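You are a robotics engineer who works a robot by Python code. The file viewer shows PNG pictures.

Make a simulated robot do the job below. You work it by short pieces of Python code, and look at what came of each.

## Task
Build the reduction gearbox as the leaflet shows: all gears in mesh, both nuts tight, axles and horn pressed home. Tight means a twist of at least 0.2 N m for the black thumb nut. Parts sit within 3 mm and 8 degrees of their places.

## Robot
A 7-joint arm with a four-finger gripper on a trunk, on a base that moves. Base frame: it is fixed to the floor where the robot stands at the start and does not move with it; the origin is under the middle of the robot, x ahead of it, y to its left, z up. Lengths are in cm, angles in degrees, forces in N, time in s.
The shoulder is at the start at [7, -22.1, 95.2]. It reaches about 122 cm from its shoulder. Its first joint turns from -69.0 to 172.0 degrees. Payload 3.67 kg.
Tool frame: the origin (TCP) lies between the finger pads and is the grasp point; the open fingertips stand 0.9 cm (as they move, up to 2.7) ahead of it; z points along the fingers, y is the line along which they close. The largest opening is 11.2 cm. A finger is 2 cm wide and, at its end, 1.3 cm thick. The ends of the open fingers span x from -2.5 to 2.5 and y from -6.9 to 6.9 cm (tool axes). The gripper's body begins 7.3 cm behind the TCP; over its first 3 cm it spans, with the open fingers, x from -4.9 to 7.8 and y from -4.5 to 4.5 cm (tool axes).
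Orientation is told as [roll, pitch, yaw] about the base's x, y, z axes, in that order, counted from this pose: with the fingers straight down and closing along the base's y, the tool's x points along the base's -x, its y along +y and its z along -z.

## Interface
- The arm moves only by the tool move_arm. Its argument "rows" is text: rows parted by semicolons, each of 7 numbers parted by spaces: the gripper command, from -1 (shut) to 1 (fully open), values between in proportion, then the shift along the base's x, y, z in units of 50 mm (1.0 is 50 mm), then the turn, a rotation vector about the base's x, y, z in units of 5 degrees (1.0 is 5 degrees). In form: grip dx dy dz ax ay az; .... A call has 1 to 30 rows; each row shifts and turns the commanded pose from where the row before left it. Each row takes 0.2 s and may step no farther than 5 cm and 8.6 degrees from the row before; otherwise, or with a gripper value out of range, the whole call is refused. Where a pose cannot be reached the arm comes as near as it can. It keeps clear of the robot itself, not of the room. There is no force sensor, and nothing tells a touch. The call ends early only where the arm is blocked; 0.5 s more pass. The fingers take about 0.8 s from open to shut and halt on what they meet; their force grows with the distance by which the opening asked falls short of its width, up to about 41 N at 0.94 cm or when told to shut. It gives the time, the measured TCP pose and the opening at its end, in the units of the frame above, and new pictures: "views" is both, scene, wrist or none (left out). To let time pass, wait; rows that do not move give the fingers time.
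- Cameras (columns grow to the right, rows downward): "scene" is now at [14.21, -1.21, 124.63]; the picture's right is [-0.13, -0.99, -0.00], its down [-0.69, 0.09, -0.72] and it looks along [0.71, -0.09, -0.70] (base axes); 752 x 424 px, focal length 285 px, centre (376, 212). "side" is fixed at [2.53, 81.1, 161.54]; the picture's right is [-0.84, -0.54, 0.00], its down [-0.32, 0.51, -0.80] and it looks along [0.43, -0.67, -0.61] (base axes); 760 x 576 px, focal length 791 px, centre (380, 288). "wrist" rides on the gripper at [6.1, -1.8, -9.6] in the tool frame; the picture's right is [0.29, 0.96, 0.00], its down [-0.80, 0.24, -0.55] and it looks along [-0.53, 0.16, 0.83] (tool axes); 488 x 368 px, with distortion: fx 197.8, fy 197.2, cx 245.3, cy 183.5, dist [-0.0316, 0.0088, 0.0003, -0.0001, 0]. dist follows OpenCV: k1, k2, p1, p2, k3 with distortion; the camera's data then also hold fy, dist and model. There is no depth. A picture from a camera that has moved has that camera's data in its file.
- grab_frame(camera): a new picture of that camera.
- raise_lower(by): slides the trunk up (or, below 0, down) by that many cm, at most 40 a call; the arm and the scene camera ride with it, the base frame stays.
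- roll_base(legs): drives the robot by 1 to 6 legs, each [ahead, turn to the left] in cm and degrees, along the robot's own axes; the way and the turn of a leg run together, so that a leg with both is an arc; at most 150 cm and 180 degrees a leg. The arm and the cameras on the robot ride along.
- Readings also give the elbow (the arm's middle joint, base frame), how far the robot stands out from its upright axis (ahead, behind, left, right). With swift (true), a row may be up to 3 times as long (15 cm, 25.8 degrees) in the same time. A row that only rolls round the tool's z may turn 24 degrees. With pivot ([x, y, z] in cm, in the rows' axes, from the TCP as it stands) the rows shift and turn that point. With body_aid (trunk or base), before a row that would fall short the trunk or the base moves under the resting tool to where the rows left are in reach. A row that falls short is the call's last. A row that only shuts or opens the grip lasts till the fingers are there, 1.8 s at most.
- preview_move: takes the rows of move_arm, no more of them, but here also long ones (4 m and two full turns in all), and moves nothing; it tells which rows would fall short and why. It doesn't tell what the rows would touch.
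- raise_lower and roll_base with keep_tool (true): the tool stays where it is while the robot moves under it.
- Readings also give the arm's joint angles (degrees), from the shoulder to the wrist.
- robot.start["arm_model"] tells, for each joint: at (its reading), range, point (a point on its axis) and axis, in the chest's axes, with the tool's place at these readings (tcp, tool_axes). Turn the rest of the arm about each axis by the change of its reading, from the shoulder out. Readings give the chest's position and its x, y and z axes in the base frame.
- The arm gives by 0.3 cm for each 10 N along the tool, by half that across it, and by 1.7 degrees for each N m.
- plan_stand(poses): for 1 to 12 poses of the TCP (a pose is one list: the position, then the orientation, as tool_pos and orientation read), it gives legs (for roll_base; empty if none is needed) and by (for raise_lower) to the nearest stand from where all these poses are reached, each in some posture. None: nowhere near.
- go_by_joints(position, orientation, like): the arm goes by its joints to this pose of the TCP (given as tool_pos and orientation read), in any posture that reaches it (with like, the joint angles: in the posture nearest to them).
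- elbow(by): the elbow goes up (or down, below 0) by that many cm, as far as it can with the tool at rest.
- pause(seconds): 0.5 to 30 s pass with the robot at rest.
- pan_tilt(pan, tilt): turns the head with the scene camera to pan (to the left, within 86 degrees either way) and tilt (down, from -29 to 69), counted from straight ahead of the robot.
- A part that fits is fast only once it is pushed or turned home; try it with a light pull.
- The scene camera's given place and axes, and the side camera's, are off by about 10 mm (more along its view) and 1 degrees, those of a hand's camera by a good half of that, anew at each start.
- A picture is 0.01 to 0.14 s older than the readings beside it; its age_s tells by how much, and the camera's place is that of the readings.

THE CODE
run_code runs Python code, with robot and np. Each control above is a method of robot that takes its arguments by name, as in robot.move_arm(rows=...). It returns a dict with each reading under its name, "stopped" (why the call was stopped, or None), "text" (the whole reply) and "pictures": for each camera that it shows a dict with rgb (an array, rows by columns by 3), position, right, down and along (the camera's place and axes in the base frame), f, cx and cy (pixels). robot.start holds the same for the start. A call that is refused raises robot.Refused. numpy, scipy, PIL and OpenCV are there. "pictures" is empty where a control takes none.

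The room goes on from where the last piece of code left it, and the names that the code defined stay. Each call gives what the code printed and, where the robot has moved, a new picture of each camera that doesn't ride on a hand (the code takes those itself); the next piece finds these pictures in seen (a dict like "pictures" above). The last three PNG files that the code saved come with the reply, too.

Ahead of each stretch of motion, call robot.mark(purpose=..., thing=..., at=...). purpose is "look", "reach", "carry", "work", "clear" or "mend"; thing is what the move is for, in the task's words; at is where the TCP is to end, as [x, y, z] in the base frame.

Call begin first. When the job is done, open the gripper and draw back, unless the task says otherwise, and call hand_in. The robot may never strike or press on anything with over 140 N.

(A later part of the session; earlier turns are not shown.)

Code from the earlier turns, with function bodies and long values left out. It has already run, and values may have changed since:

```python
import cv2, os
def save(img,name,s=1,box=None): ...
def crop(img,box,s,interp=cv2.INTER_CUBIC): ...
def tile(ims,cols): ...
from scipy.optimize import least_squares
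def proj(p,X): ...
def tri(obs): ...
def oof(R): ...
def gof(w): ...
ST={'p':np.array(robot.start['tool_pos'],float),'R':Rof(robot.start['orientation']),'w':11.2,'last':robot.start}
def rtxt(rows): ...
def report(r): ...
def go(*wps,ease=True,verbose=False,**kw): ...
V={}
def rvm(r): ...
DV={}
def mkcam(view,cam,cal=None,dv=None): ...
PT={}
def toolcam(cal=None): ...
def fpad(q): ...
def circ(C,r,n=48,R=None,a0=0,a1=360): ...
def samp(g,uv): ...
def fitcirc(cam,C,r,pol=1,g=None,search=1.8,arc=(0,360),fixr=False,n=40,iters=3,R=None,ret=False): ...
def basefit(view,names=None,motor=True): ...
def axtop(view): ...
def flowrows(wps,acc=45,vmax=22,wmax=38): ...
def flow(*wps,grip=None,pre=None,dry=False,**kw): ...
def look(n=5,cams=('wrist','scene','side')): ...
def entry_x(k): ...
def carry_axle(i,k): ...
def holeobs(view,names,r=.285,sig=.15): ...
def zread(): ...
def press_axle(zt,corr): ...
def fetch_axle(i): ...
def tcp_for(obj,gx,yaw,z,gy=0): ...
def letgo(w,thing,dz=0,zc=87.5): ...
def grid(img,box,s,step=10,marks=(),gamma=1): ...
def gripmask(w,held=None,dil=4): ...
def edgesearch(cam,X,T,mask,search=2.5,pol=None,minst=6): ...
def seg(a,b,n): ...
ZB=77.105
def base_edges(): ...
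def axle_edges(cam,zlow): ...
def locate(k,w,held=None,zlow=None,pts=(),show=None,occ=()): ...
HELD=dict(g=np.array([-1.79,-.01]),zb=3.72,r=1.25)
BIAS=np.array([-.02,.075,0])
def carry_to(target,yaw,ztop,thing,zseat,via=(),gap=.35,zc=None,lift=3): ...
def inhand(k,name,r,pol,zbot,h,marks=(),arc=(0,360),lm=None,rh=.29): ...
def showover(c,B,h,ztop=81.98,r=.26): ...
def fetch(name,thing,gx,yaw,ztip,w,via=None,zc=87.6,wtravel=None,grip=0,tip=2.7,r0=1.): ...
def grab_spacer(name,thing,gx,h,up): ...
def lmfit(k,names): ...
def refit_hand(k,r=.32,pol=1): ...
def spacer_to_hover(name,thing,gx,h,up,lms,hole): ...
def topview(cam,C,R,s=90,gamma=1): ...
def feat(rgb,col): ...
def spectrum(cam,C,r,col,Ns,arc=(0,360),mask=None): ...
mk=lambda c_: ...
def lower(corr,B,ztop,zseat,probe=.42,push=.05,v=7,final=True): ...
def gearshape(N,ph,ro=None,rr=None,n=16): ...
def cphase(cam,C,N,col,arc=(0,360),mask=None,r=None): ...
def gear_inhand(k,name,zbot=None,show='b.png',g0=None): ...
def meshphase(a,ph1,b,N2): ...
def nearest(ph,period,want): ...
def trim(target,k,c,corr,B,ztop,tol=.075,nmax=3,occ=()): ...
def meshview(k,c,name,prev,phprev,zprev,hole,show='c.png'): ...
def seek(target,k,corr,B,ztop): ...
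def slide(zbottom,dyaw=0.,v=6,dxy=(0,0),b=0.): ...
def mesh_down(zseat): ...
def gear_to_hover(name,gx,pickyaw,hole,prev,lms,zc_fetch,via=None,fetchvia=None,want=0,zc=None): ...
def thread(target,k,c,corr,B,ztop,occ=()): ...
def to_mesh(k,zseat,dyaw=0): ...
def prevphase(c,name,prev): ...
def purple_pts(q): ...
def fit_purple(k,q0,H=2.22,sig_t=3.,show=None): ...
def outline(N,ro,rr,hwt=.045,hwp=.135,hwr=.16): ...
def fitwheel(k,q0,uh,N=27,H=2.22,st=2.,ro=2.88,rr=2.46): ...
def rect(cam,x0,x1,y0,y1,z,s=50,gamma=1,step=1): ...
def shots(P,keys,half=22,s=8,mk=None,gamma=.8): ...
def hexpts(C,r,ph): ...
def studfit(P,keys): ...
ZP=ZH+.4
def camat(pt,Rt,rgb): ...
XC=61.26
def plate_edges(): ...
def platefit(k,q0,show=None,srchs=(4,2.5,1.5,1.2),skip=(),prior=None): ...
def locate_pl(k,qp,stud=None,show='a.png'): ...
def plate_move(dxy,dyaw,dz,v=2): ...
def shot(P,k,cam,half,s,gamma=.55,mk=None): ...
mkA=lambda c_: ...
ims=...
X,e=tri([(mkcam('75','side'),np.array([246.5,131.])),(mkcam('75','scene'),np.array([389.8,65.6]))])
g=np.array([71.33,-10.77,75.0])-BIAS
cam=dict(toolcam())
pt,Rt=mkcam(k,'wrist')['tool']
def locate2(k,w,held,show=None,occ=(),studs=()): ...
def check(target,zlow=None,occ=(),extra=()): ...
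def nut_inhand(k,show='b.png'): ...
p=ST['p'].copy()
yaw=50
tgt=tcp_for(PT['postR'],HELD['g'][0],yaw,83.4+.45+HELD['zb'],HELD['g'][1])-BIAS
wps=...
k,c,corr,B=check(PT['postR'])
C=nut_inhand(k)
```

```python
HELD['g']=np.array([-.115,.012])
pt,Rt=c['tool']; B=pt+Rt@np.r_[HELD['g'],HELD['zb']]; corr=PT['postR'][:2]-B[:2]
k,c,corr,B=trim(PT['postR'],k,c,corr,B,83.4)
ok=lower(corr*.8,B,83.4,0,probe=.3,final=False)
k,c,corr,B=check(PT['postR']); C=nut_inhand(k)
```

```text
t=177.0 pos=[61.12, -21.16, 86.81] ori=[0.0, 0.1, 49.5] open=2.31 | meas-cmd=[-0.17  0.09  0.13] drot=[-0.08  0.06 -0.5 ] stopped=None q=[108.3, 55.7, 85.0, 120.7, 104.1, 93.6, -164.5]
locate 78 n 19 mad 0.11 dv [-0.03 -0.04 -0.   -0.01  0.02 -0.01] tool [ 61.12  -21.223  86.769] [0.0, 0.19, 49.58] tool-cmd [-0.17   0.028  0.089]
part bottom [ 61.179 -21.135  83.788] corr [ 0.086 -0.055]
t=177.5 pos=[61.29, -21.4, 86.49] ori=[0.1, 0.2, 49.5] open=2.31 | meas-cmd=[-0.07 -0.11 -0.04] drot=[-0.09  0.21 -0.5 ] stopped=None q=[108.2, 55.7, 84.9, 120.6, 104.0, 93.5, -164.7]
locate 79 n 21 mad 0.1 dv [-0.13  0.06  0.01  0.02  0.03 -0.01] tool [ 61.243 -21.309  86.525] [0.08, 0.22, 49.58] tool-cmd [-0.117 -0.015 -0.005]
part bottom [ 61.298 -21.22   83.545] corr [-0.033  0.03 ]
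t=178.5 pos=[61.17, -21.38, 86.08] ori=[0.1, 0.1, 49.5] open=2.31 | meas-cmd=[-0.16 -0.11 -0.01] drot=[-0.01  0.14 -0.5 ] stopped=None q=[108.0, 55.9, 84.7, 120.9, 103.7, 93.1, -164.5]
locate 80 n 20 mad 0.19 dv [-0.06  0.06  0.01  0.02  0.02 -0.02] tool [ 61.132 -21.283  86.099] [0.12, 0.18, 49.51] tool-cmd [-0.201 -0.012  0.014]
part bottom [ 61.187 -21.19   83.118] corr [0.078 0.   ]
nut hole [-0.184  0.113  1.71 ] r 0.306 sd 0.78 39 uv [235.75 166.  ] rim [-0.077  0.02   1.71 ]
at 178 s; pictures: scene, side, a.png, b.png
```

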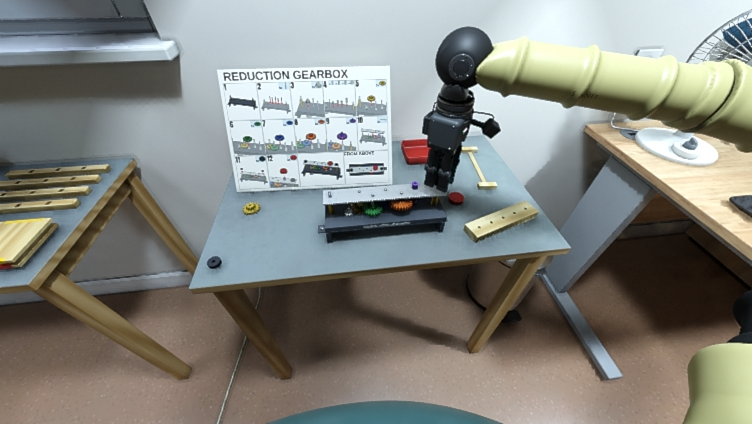

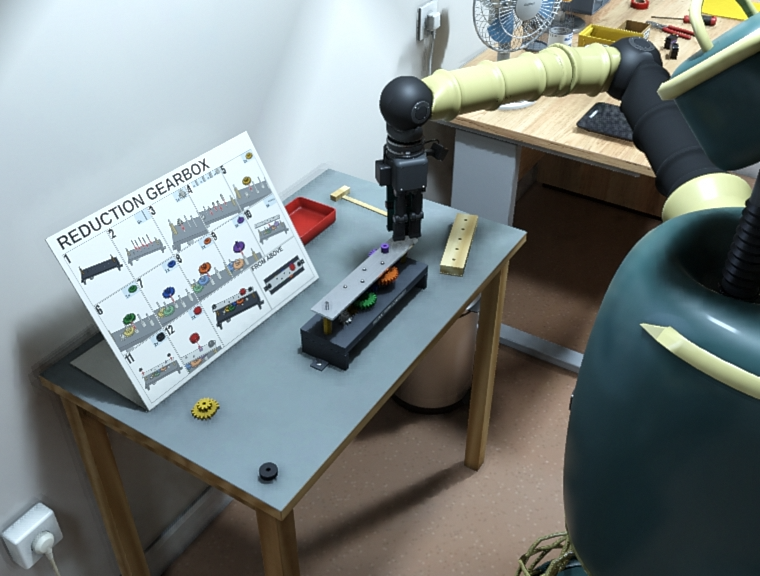

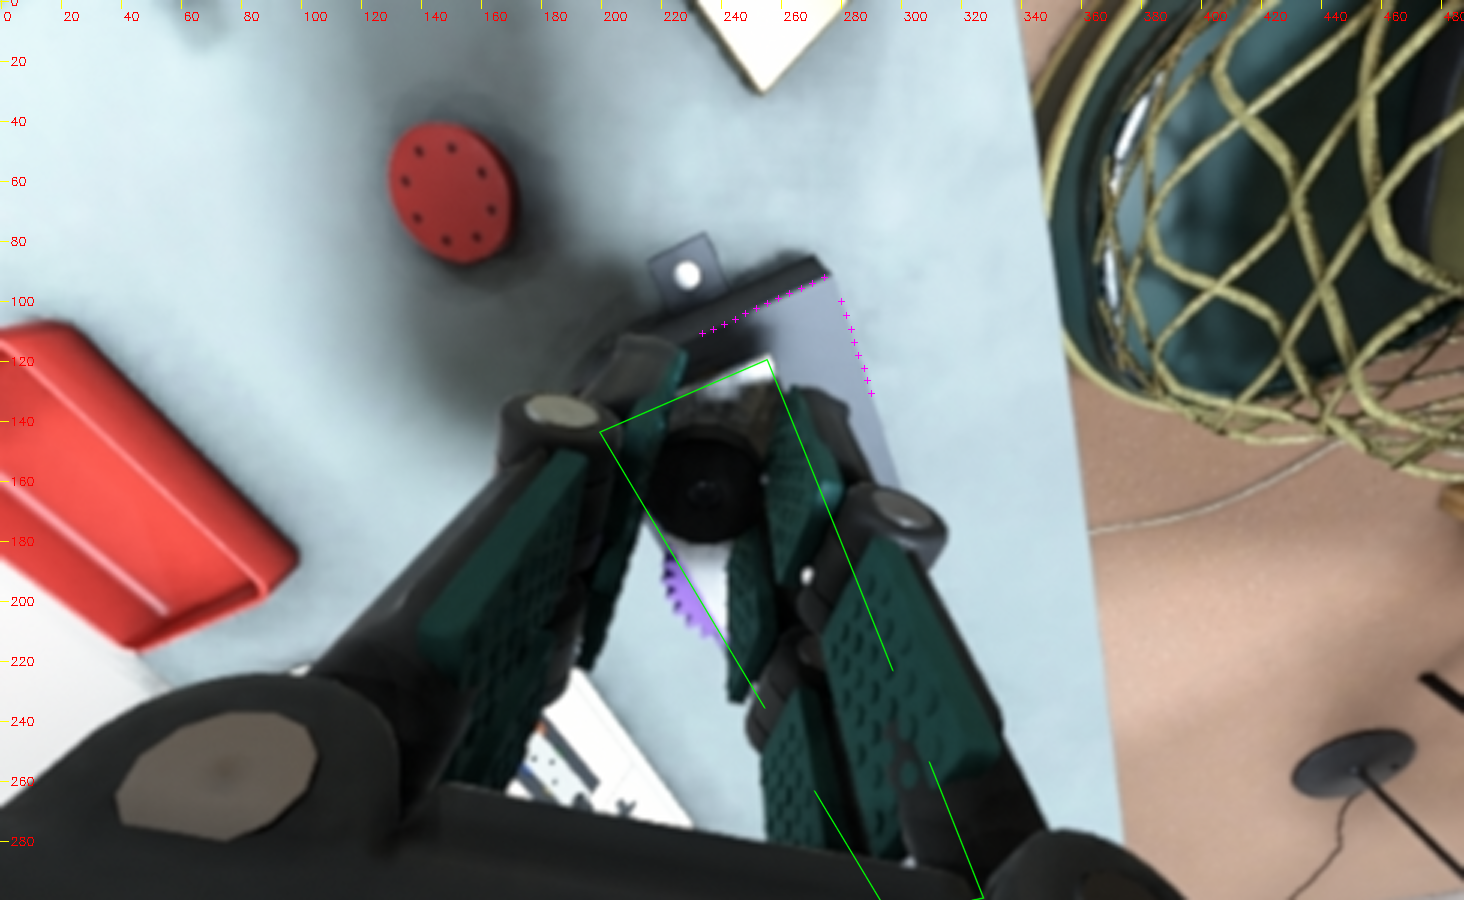

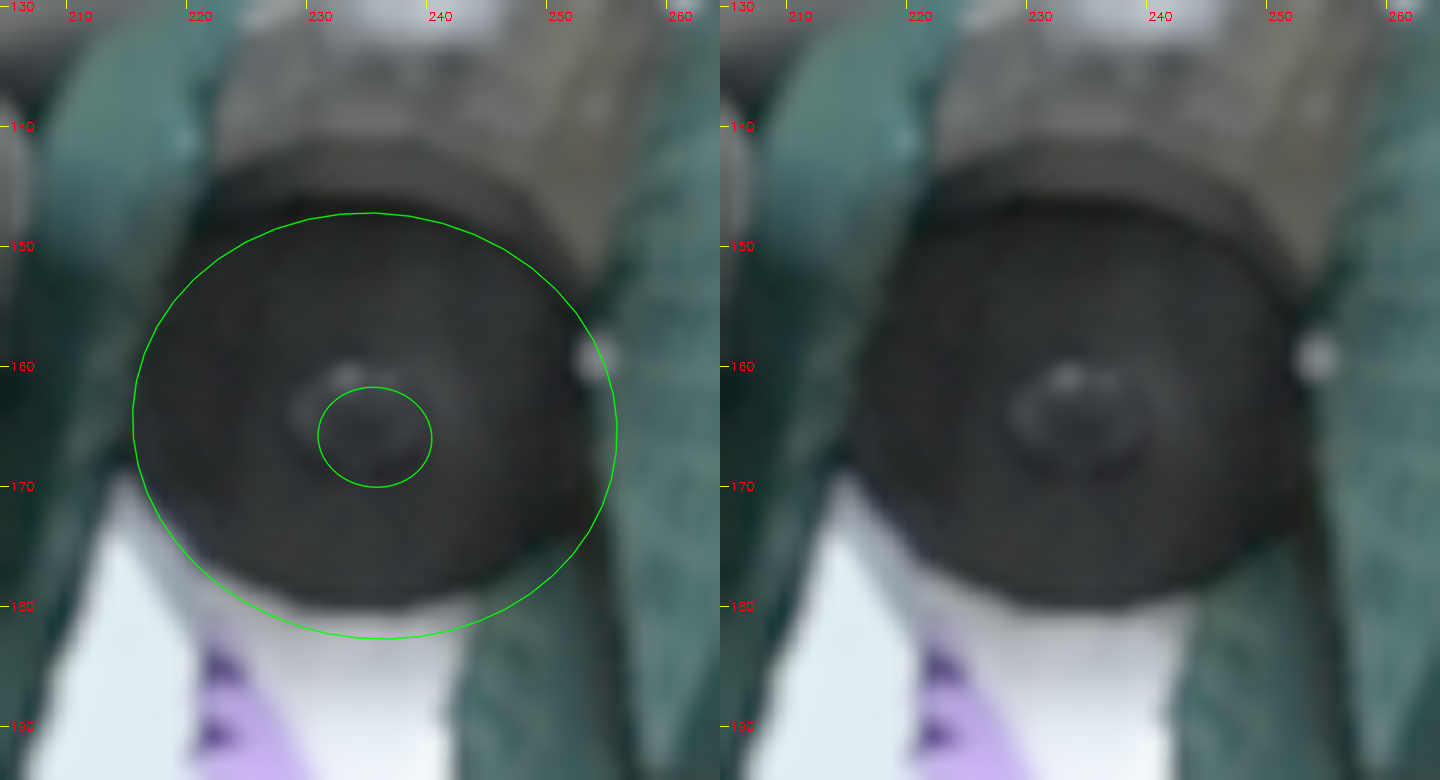

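```python
for i in range(4):
    go(dict(p=ST['p']+[0,0,-.3],v=2),ease=False)
    give=zread()-ST['p'][2]; print('nut bottom',round(zread()-HELD['zb'],2),'give',round(give,2))
    if give>.17 or ST['p'][2]-HELD['zb']<82.05: break
k,c,corr,B=check(PT['postR']); C=nut_inhand(k)
```

```text
t=178.9 pos=[61.28, -21.39, 85.89] ori=[0.1, 0.1, 49.5] open=2.31 | meas-cmd=[-0.05 -0.12  0.1 ] drot=[-0.01  0.14 -0.5 ] stopped=None q=[107.8, 55.9, 84.6, 121.0, 103.5, 93.0, -164.6]
nut bottom 82.91 give 0.1
t=179.4 pos=[61.16, -21.22, 85.42] ori=[0.0, 0.1, 49.6] open=2.31 | meas-cmd=[-0.17  0.05 -0.07] drot=[-0.08  0.06 -0.4 ] stopped=None q=[107.6, 56.0, 84.4, 121.1, 103.3, 92.7, -164.6]
nut bottom 82.44 give -0.07
t=179.8 pos=[61.23, -21.26, 85.27] ori=[0.1, 0.1, 49.6] open=2.31 | meas-cmd=[-0.1   0.01  0.08] drot=[-0.01  0.14 -0.4 ] stopped=None q=[107.5, 55.9, 84.3, 121.2, 103.1, 92.5, -164.5]
nut bottom 82.29 give 0.08
t=180.3 pos=[61.23, -21.26, 85.27] ori=[0.0, 0.1, 49.6] open=2.31 | meas-cmd=[-0.1   0.01  0.38] drot=[-0.08  0.06 -0.4 ] stopped=None q=[107.5, 55.9, 84.3, 121.2, 102.9, 92.5, -164.5]
nut bottom 82.29 give 0.38
locate 81 n 20 mad 0.1 dv [-0.01  0.01  0.    0.    0.01 -0.01] tool [ 61.158 -21.236  85.396] [0.04, 0.07, 49.59] tool-cmd [-0.175  0.034  0.511]
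part bottom [ 61.22  -21.142  82.416] corr [ 0.045 -0.048]
nut hole [-0.213  0.038  1.71 ] r 0.286 sd 0.95 40 uv [234.51 166.08] rim [-1.84e-01  1.00e-03  1.71e+00]
at 180 s; pictures: scene, side, a.png, b.png
```

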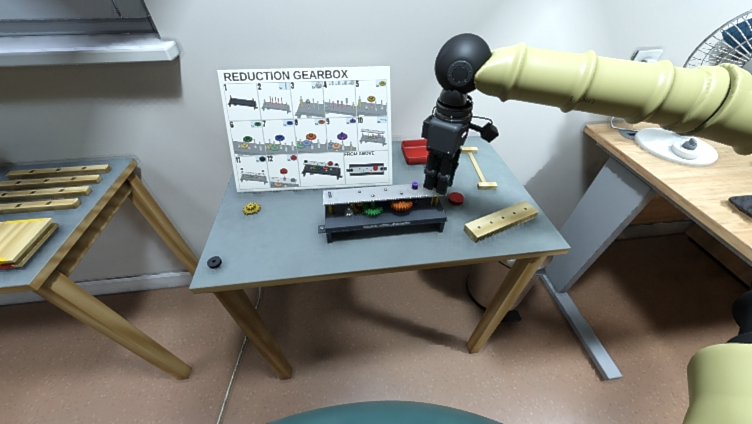

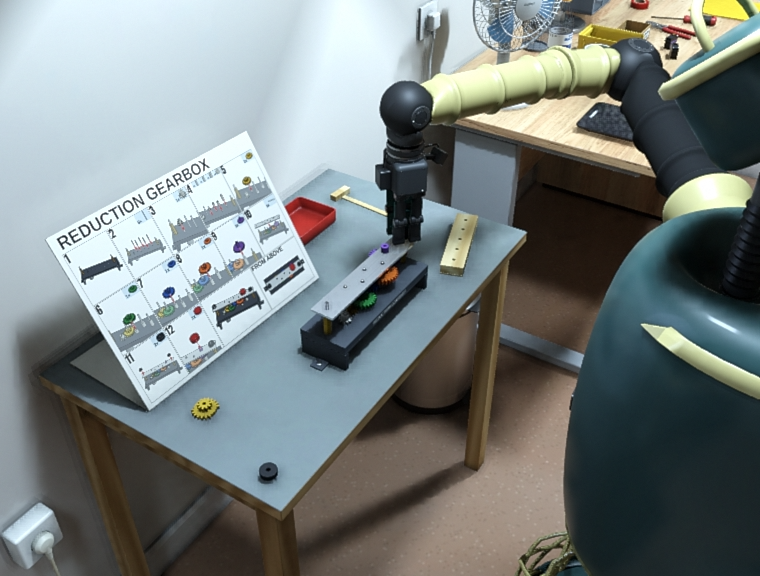

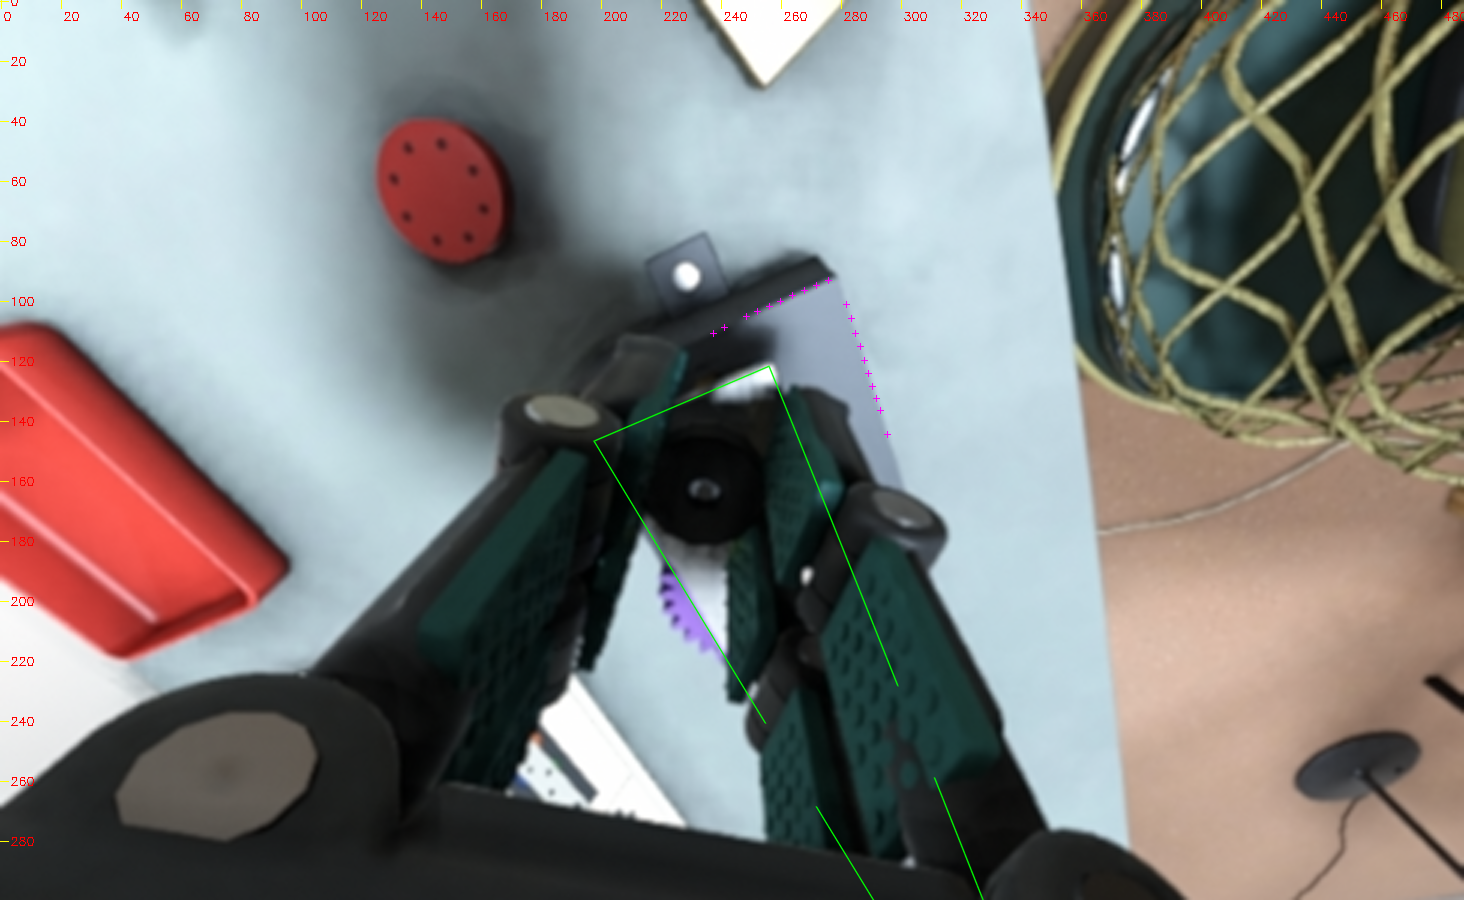

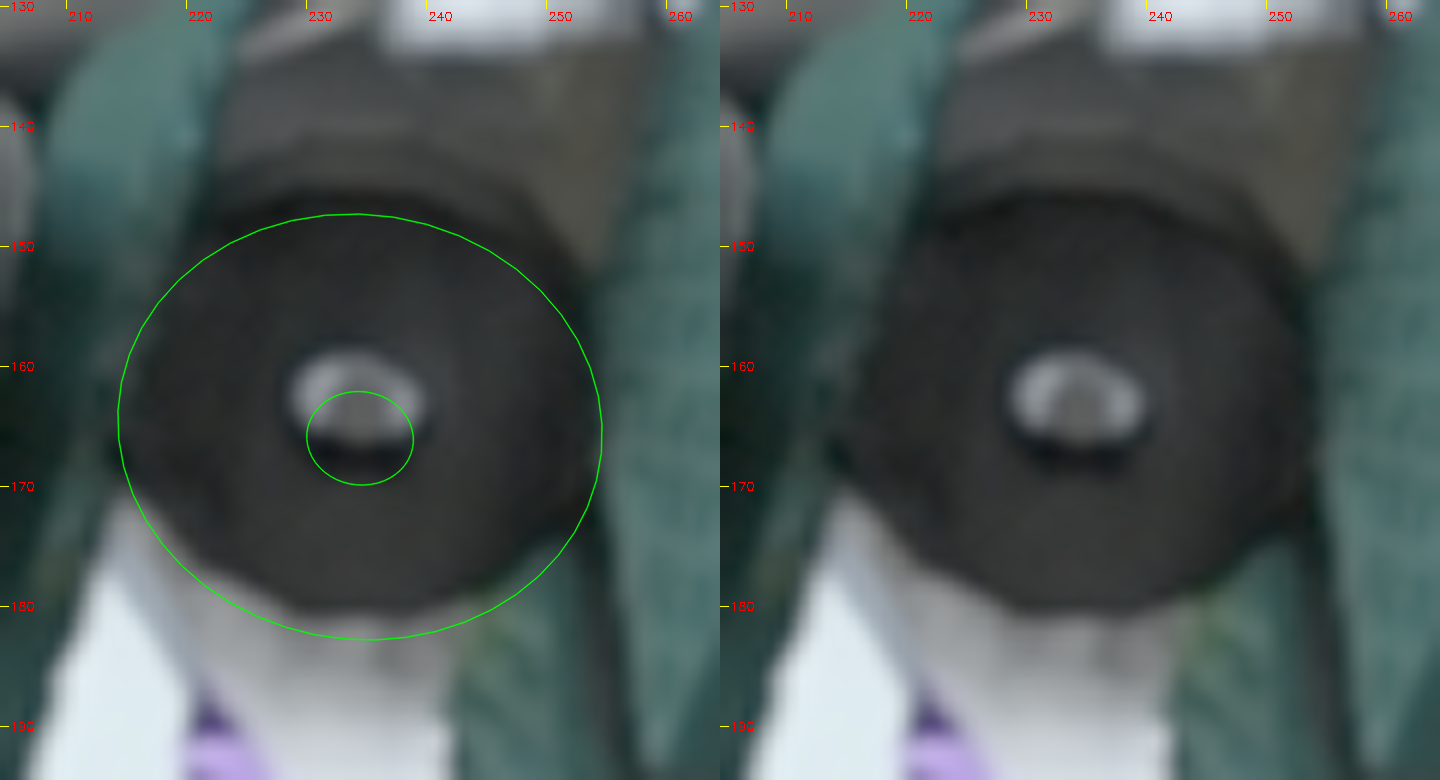

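```python
def spin(deg,dz=0.,w=None,g=None,step=22.,pre=(),post=(),dxy=(0,0)):
    """rolls the hand about the (vertical) axis through g (tool xy); dz is spread over the turn"""
    w=ST['w'] if w is None else w; g=np.r_[HELD['g'] if g is None else g,0]
    n=max(1,int(np.ceil(abs(deg)/step-1+1e-6))); wt=np.r_[.5,np.ones(n),.5] if abs(deg)>step else np.ones(1); wt/=wt.sum()
    rows=list(pre)+[[gof(w),dxy[0]*a/5,dxy[1]*a/5,dz*a/5,0,0,deg*a/5] for a in wt]+list(post)
    piv=ST['R']@g; kw=dict(pivot=[float(round(x,3)) for x in piv]) if np.linalg.norm(g)>.02 else {}
    r=robot.move_arm(rows=rtxt(rows),**kw)
    A=np.array(rows); ax=ST['p']+piv+A[:,1:4].sum(0)*5; tot=A[:,6].sum()*5
    ST['R']=rvm([0,0,tot])@ST['R']; ST['yaw']+=tot; ST['p']=ax-ST['R']@g; ST['w']=(A[-1,0]+1)*5.6
    report(r); lag=(r['orientation'][2]-ST['yaw']+180)%360-180
    print('yaw cmd',round(ST['yaw'],1),'lag',round(lag,2),'z',r['tool_pos'][2])
    if r['stopped']: print(r['text'])
    return r,lag
robot.mark(purpose='work',thing='black thumb nut',at=[61.2,-21.2,85.0])
r,lag=spin(-165,pre=[[gof(ST['w']),0,0,.2/5,0,0,0]])
k,c,corr,B=check(PT['postR']); C=nut_inhand(k)
```

```text
t=182.7 pos=[61.15, -21.22, 85.26] ori=[-0.2, -0.5, -115.0] open=2.31 | meas-cmd=[-0.29 -0.15  0.17] drot=[-0.37  0.39 -0.  ] stopped=None q=[116.2, 54.6, 73.9, 120.8, 105.9, 87.7, -1.2]
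yaw cmd -115.0 lag 0.0 z 85.26
locate 82 n 19 mad 0.39 dv [ 0.07 -0.    0.1   0.01 -0.02  0.08] tool [ 61.289 -21.203  85.376] [-0.22, -0.41, -114.9] tool-cmd [-0.147 -0.137  0.291]
part bottom [ 61.232 -21.326  82.397] corr [0.033 0.136]
nut hole [-0.251  0.044  1.71 ] r 0.31 sd 0.82 27 uv [234.44 166.6 ] rim [-0.136  0.088  1.71 ]
at 183 s; pictures: scene, side, a.png, b.png
```

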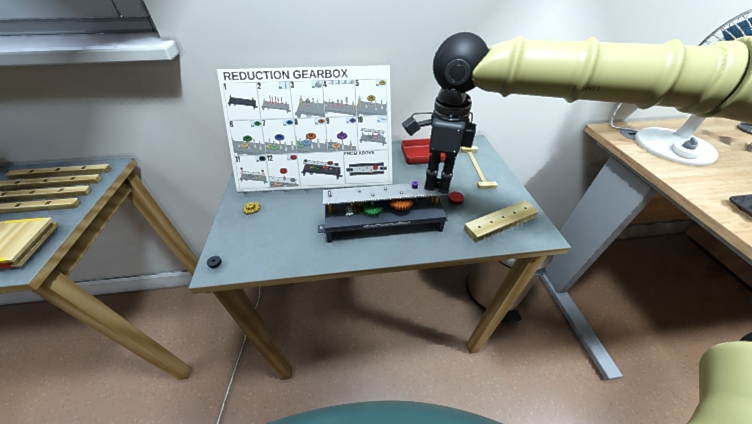

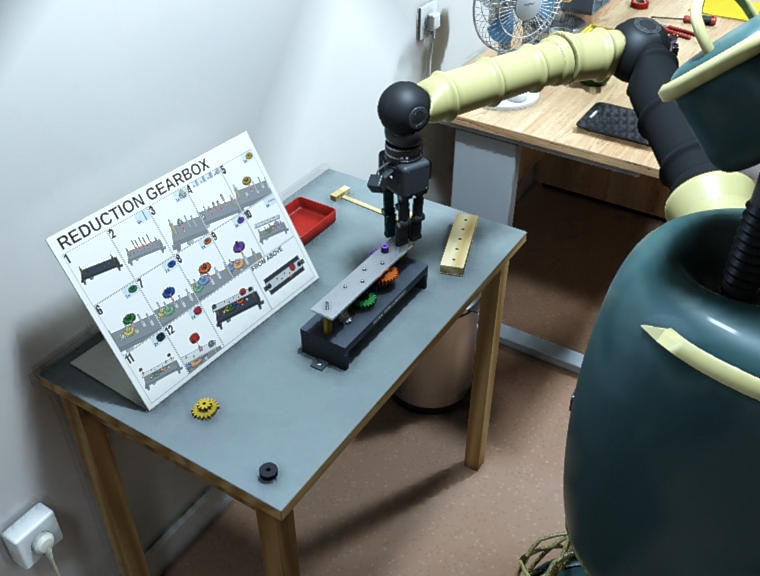

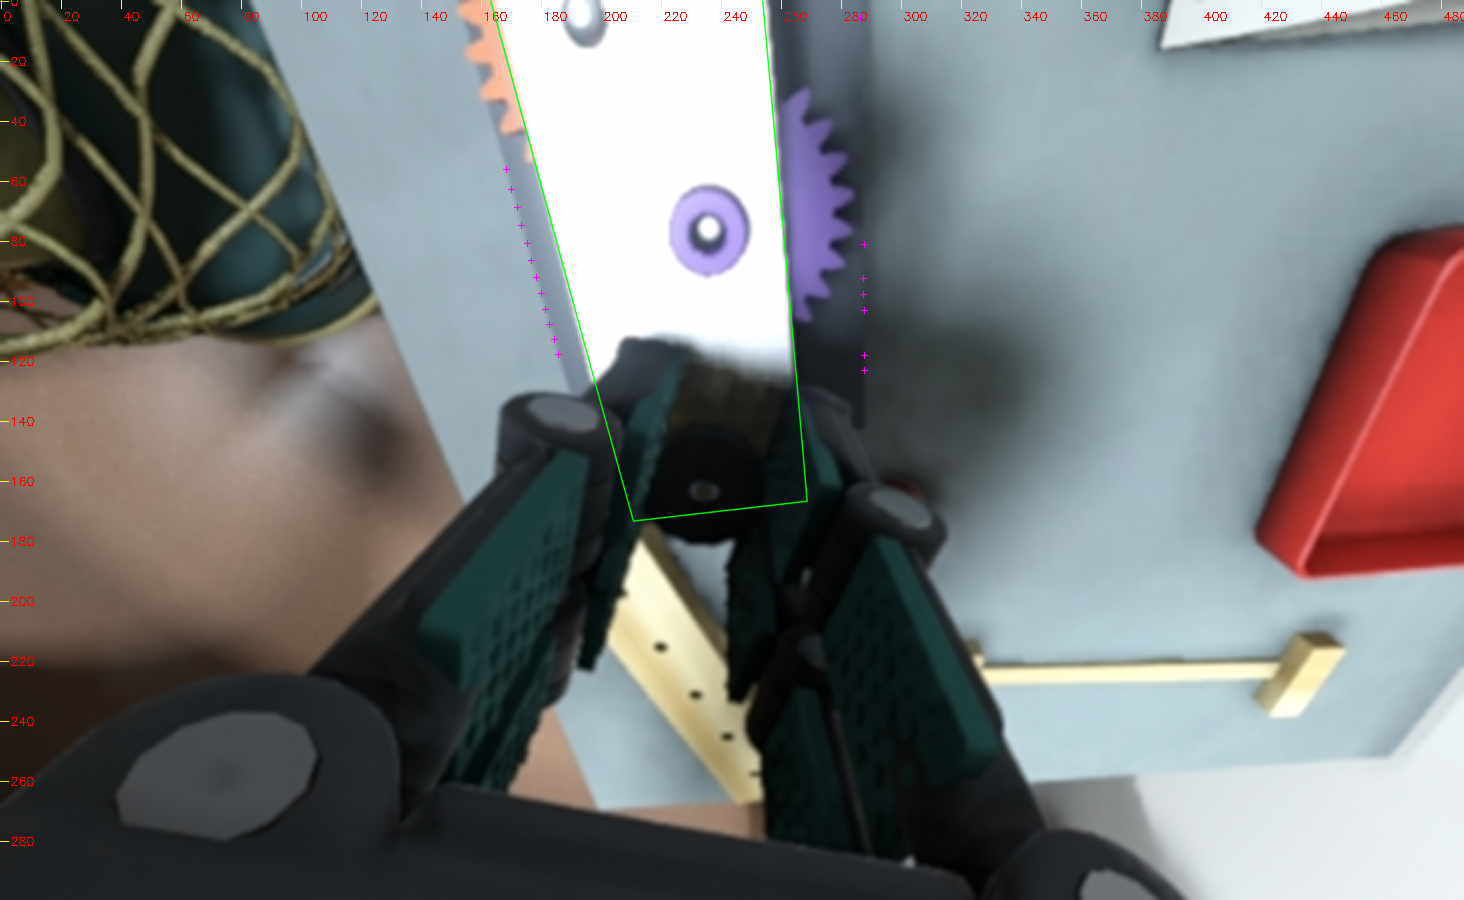

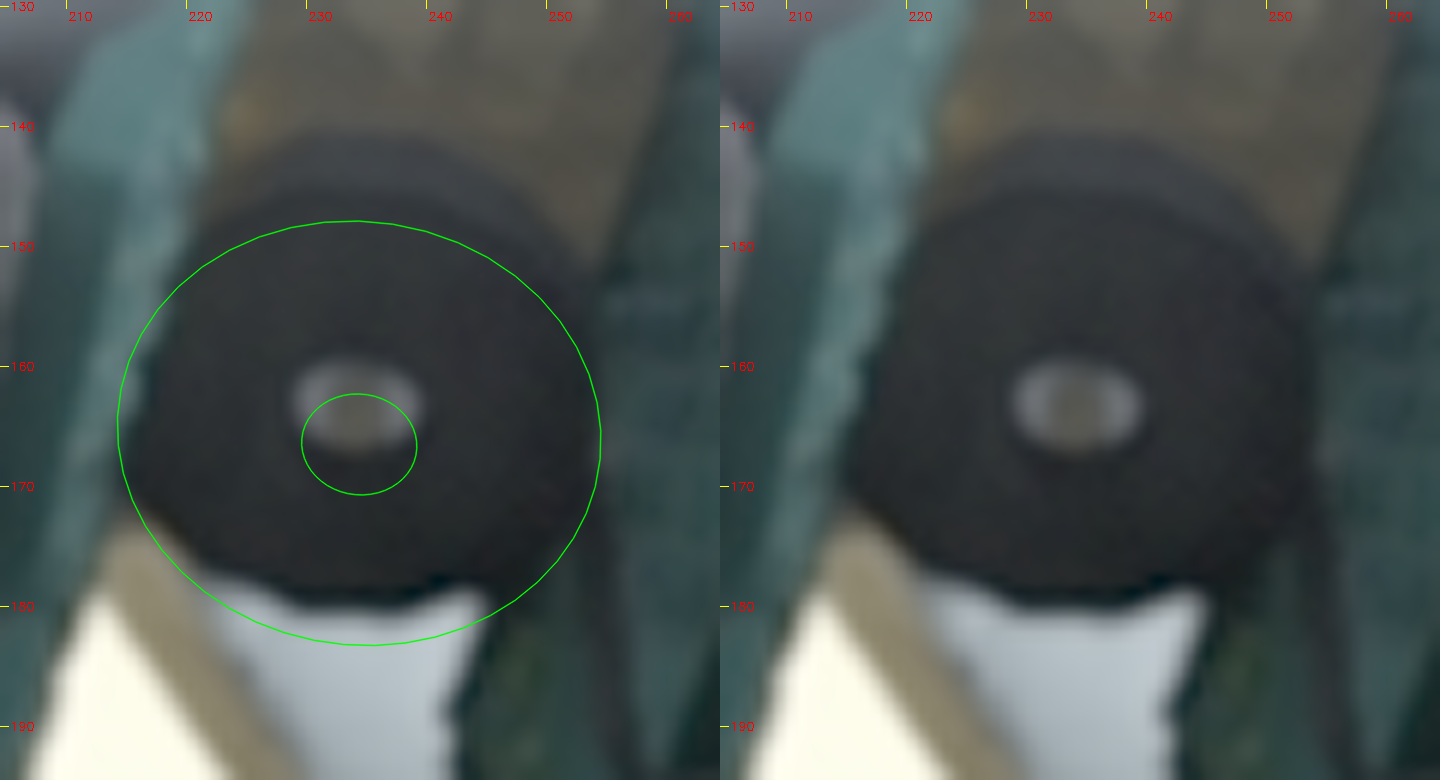

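```python
r,lag=spin(-168,dz=-.05,dxy=(-.04,-.05))
k,c,corr,B=check(PT['postR'])
def studview(keys,name='b.png'):
    save(tile([grid(V[k_]['wrist']['rgb'],(210,135,260,190),10,gamma=.5) for k_ in keys],min(3,len(keys))),name)
studview(['81','82',k])
```

```text
t=184.8 pos=[61.18, -21.33, 85.23] ori=[0.0, -0.3, 76.8] open=2.31 | meas-cmd=[-0.16  0.01  0.19] drot=[ 0.29 -0.07 -0.2 ] stopped=None q=[126.6, 52.6, 61.3, 121.2, 109.3, 80.4, 164.6]
yaw cmd -283.0 lag -0.2 z 85.23
locate 83 n 25 mad 0.11 dv [-0.03  0.04 -0.01 -0.01  0.01  0.14] tool [ 61.175 -21.276  85.215] [0.02, -0.23, 77.0] tool-cmd [-0.168  0.063  0.179]
part bottom [ 61.191 -21.15   82.235] corr [ 0.074 -0.04 ]
at 185 s; pictures: scene, side, a.png, b.png
```

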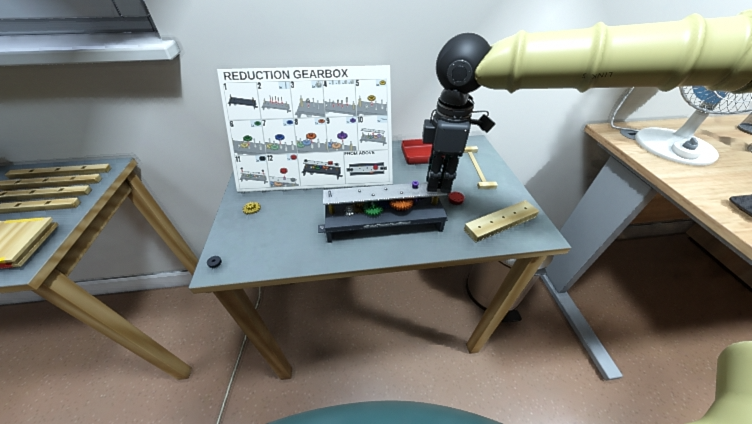

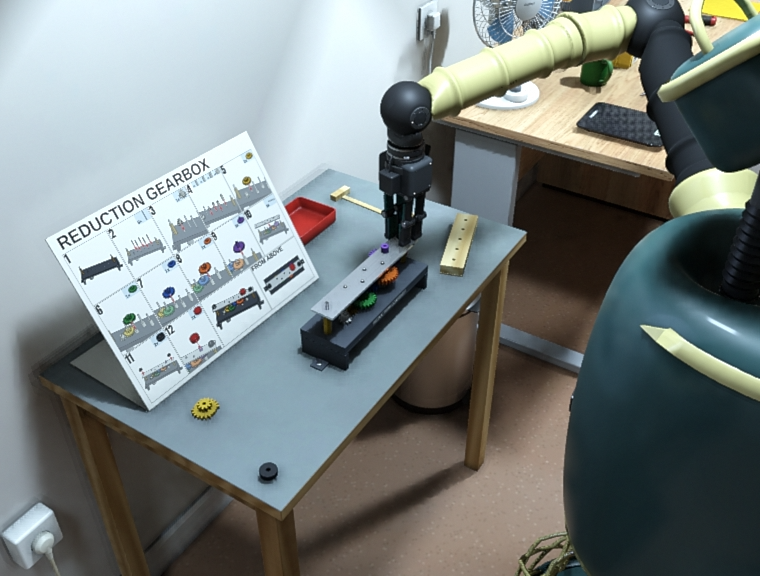

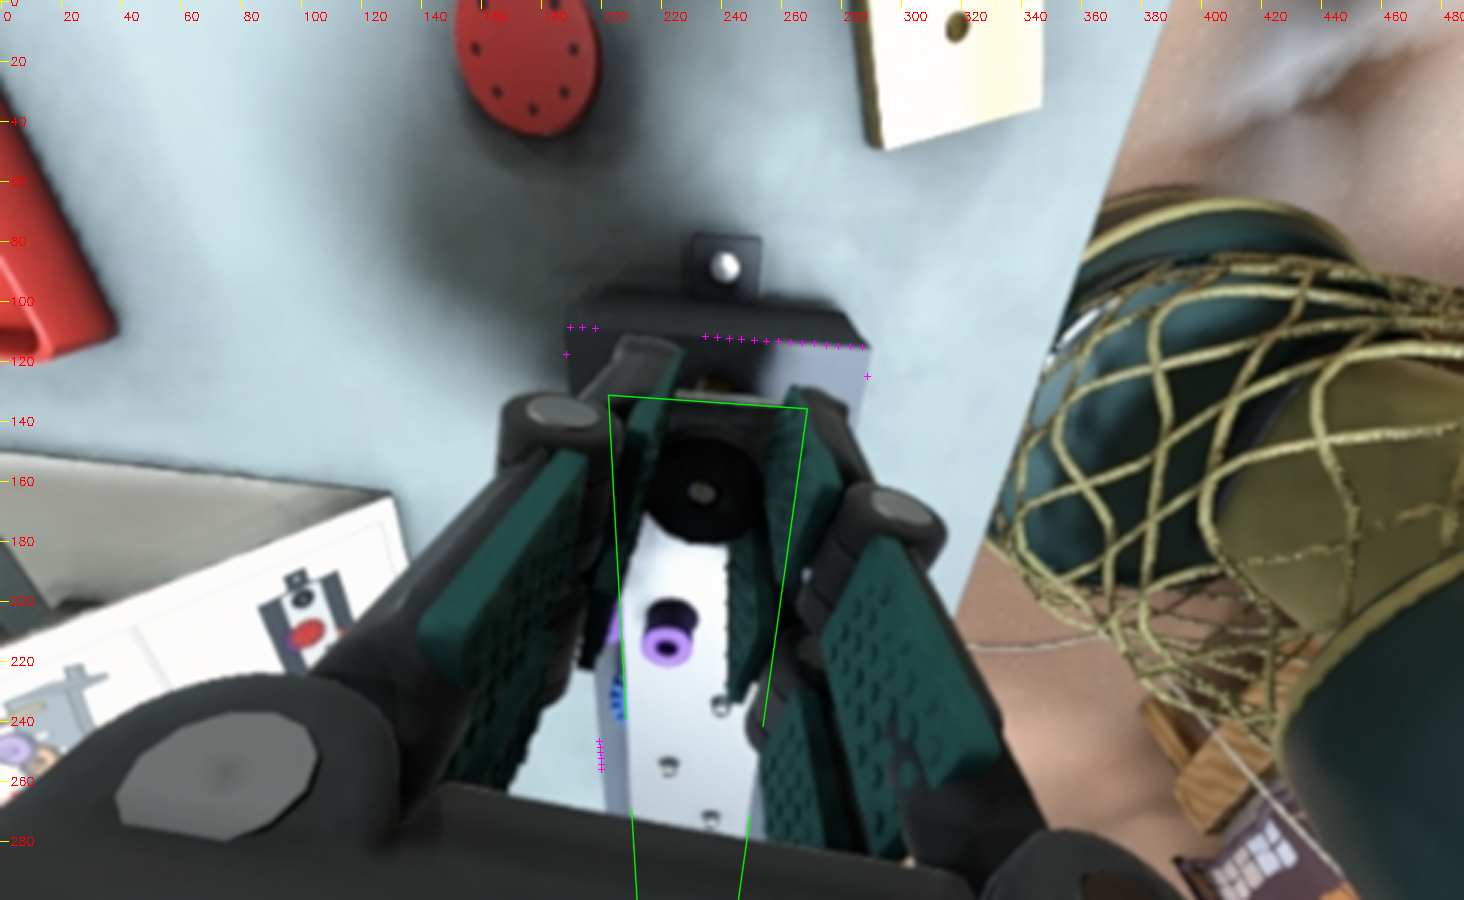

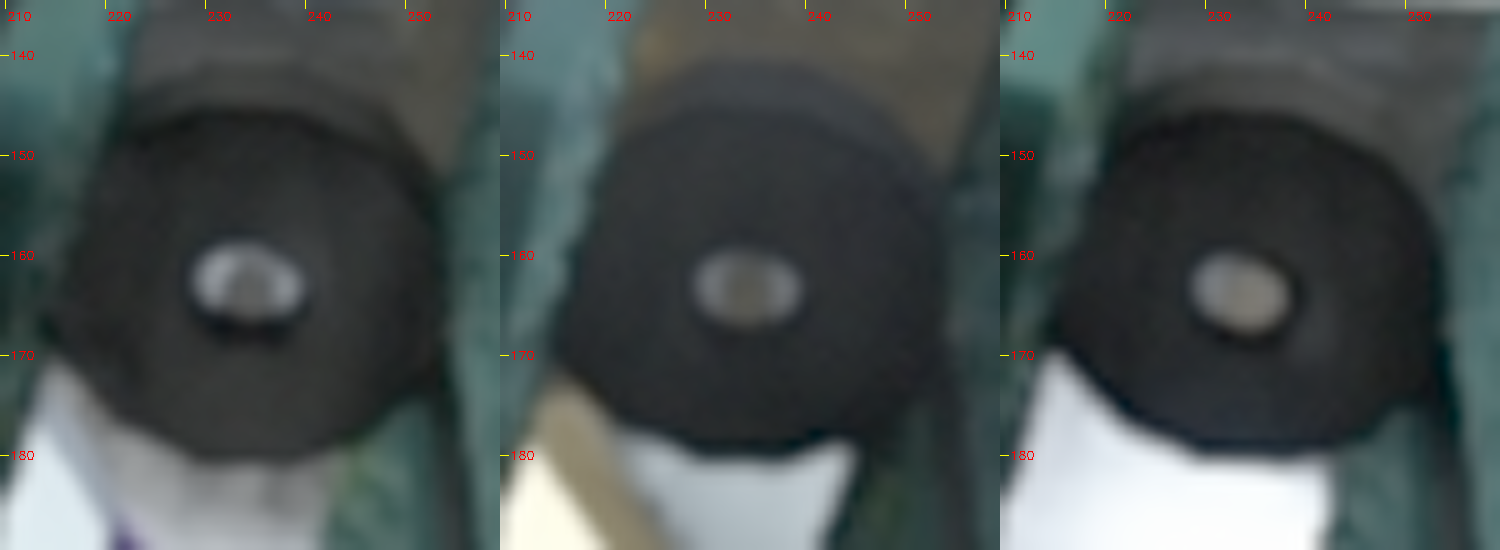

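```python
def stroke(xy,z,back=330,fwd=-330,wopen=3.4,wgrip=1.8,dz=-.11):
    d=np.r_[xy,z]-ST['p']
    spin(back,dz=d[2]*.3,dxy=d[:2],w=wopen,g=(0,0),step=23.5,pre=[[gof(wopen),0,0,d[2]*.7/5,0,0,0],[gof(wopen),0,0,0,0,0,0]])
    return spin(fwd,dz=dz,w=wgrip,g=(0,0),step=22,pre=[[gof(wgrip),0,0,0,0,0,0]])
r,lag=stroke([61.37,-21.18],85.22)
HELD['g']=np.zeros(2)
k,c,corr,B=check(PT['postR']); studview(['81','83',k])
```

```text
t=188.8 pos=[61.31, -21.23, 85.06] ori=[0.0, 0.0, 47.0] open=3.4 | meas-cmd=[-0.06 -0.05 -0.16] drot=[0. 0. 0.] stopped=None q=[107.3, 55.9, 84.3, 121.2, 102.7, 92.4, -161.9]
yaw cmd 47.0 lag 0.0 z 85.06
t=193.0 pos=[61.27, -21.12, 85.08] ori=[0.0, -0.1, 76.7] open=2.37 | meas-cmd=[-0.1   0.06 -0.03] drot=[ 0.1  -0.02 -0.3 ] stopped=None q=[126.0, 52.6, 61.9, 121.2, 109.1, 80.7, 165.0]
yaw cmd -283.0 lag -0.3 z 85.08
locate 84 n 24 mad 0.11 dv [-0.08  0.02 -0.01 -0.02  0.02  0.43] tool [ 61.2   -21.204  85.028] [0.04, -0.1, 77.2] tool-cmd [-0.17  -0.024 -0.082]
part bottom [ 61.199 -21.199  82.048] corr [0.066 0.009]
at 193 s; pictures: scene, side, a.png, b.png
```

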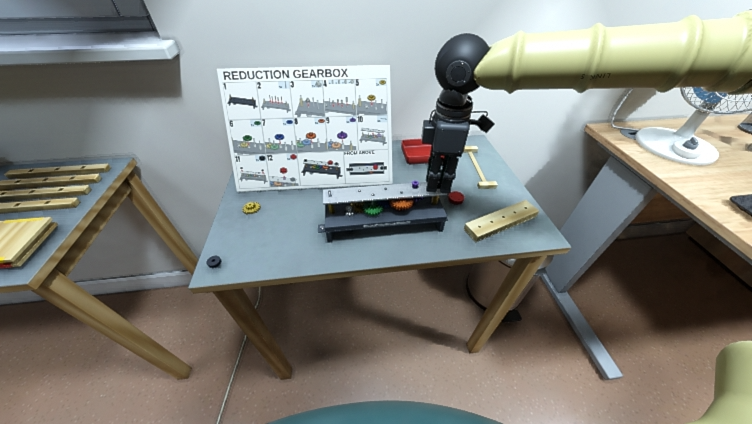

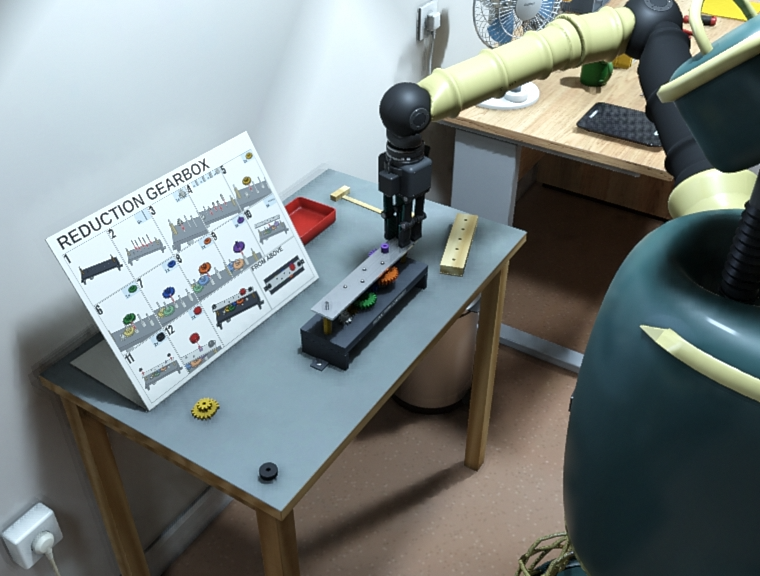

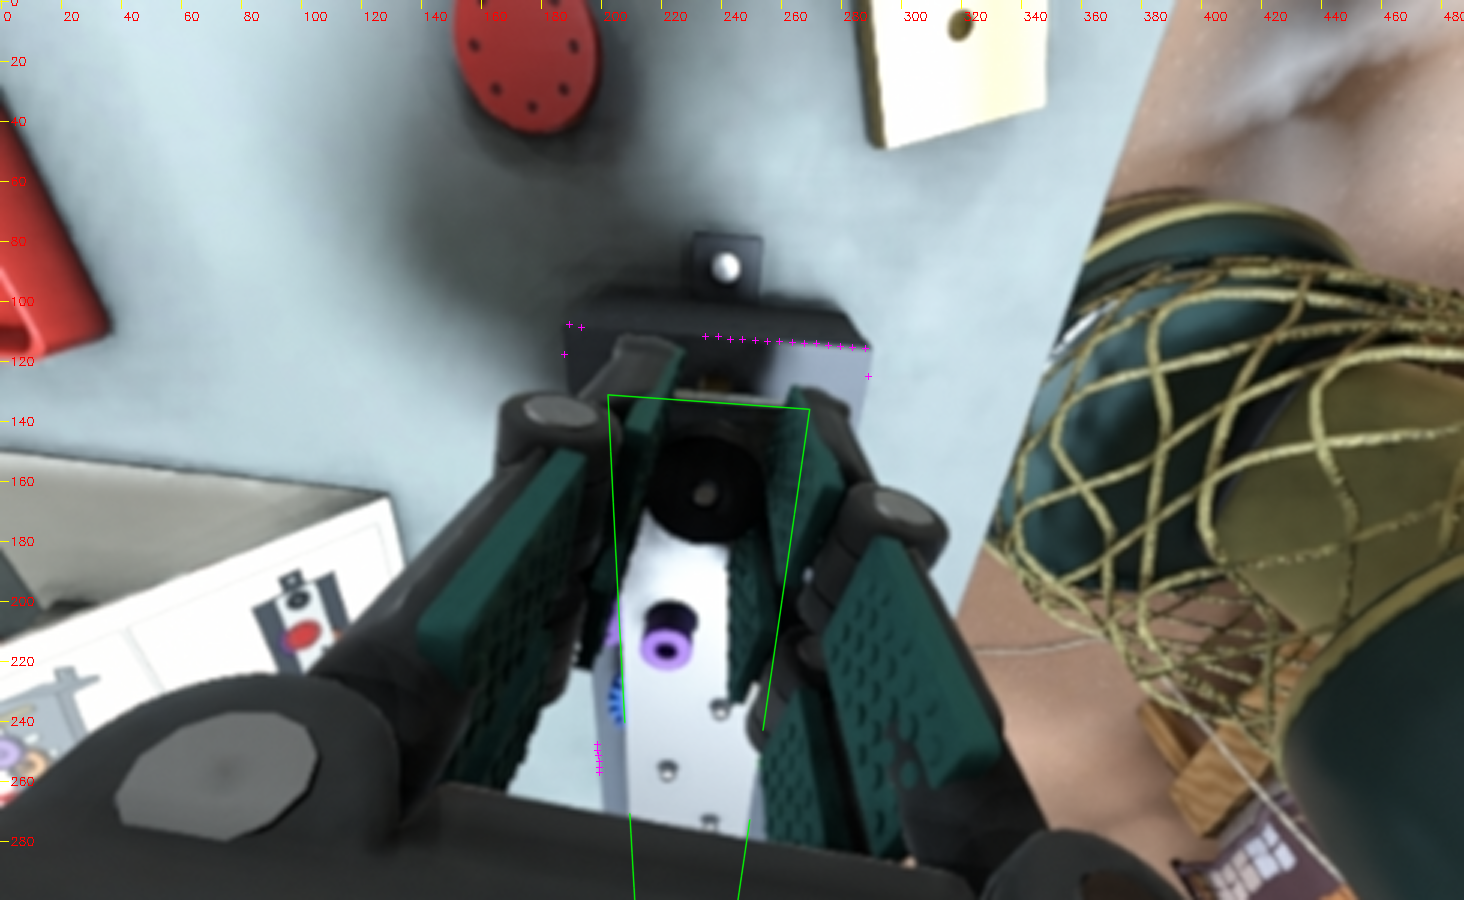

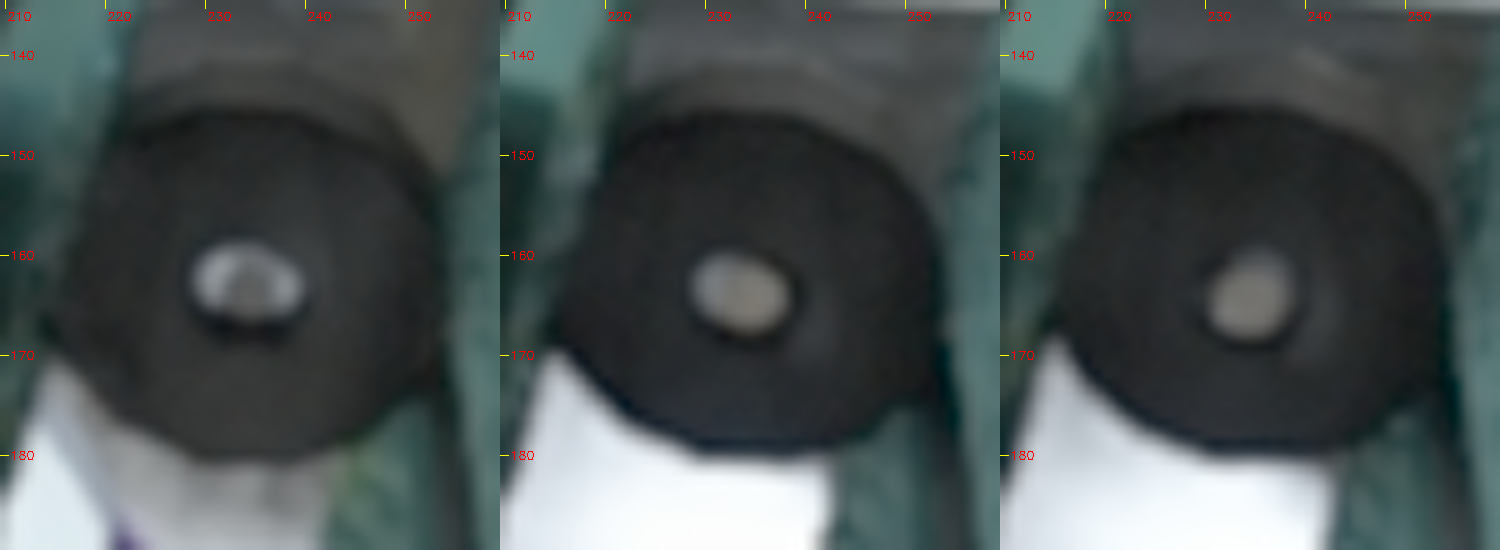

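```python
def rewind(xy,z,back=330,wopen=3.4):
    d=np.r_[xy,z]-ST['p']
    spin(back,dz=d[2]*.3,dxy=d[:2],w=wopen,g=(0,0),step=23.5,pre=[[gof(wopen),0,0,d[2]*.7/5,0,0,0],[gof(wopen),0,0,0,0,0,0]])
def part(deg,post,w=1.8,close=False,dz=None):
    r,lag=spin(deg,dz=deg/330*.1 if dz is None else dz,w=w,g=(0,0),step=22,pre=[[gof(w),0,0,0,0,0,0]] if close else [])
    k,c,corr,B=check(PT[post]); l2=(oof(c['tool'][1])[2]-ST['yaw']+180)%360-180; print('   lag by picture',round(l2,2))
    return k,lag,l2
rewind([61.38,-21.19],85.22)
ks=[]
for i in range(3):
    k,lag,l2=part(-110,'postR',close=(i==0)); ks.append(k)
    if max(lag,l2)>.55: break
studview(ks)
```

```text
t=197.3 pos=[61.28, -21.22, 85.04] ori=[0.1, -0.2, 47.2] open=3.43 | meas-cmd=[-0.1  -0.03 -0.18] drot=[ 0.21 -0.06  0.2 ] stopped=None q=[106.9, 56.0, 84.6, 121.2, 102.5, 92.4, -162.1]
yaw cmd 47.0 lag 0.2 z 85.04
t=199.5 pos=[61.19, -21.27, 84.91] ori=[0.1, -0.1, -63.1] open=2.4 | meas-cmd=[-0.19 -0.08 -0.28] drot=[-0.04 -0.13 -0.1 ] stopped=None q=[112.9, 55.5, 77.6, 121.4, 104.2, 89.0, -52.5]
yaw cmd -63.0 lag -0.1 z 84.91
locate 85 n 23 mad 0.2 dv [-0.02  0.02 -0.01  0.01  0.    0.09] tool [ 61.219 -21.201  84.944] [0.15, -0.02, -63.0] tool-cmd [-0.161 -0.011 -0.243]
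part bottom [ 61.226 -21.199  81.964] corr [0.039 0.009]
   lag by picture -0.0
t=201.3 pos=[61.17, -21.25, 84.88] ori=[0.2, -0.2, -173.3] open=2.4 | meas-cmd=[-0.21 -0.06 -0.27] drot=[-0.22  0.17 -0.3 ] stopped=None q=[118.6, 54.3, 70.5, 121.3, 106.1, 85.6, 56.7]
yaw cmd -173.0 lag -0.3 z 84.88
locate 86 n 30 mad 0.19 dv [-0.09  0.04 -0.    0.01  0.02  0.03] tool [ 61.188 -21.192  84.919] [0.2, -0.1, -173.19] tool-cmd [-0.192 -0.002 -0.234]
part bottom [ 61.184 -21.203  81.939] corr [0.081 0.013]
   lag by picture -0.19
t=203.0 pos=[61.3, -21.22, 84.96] ori=[0.3, -0.2, 76.9] open=2.4 | meas-cmd=[-0.08 -0.03 -0.16] drot=[ 0.26  0.25 -0.1 ] stopped=None q=[125.8, 52.6, 61.6, 121.2, 108.9, 80.4, 164.9]
yaw cmd -283.0 lag -0.1 z 84.96
locate 87 n 25 mad 0.2 dv [-0.08  0.   -0.01 -0.02  0.02  0.13] tool [ 61.21  -21.216  84.92 ] [0.27, -0.12, 77.06] tool-cmd [-0.17  -0.026 -0.2  ]
part bottom [ 61.198 -21.206  81.94 ] corr [0.067 0.016]
   lag by picture 0.06
at 203 s; pictures: scene, side, a.png, b.png
```

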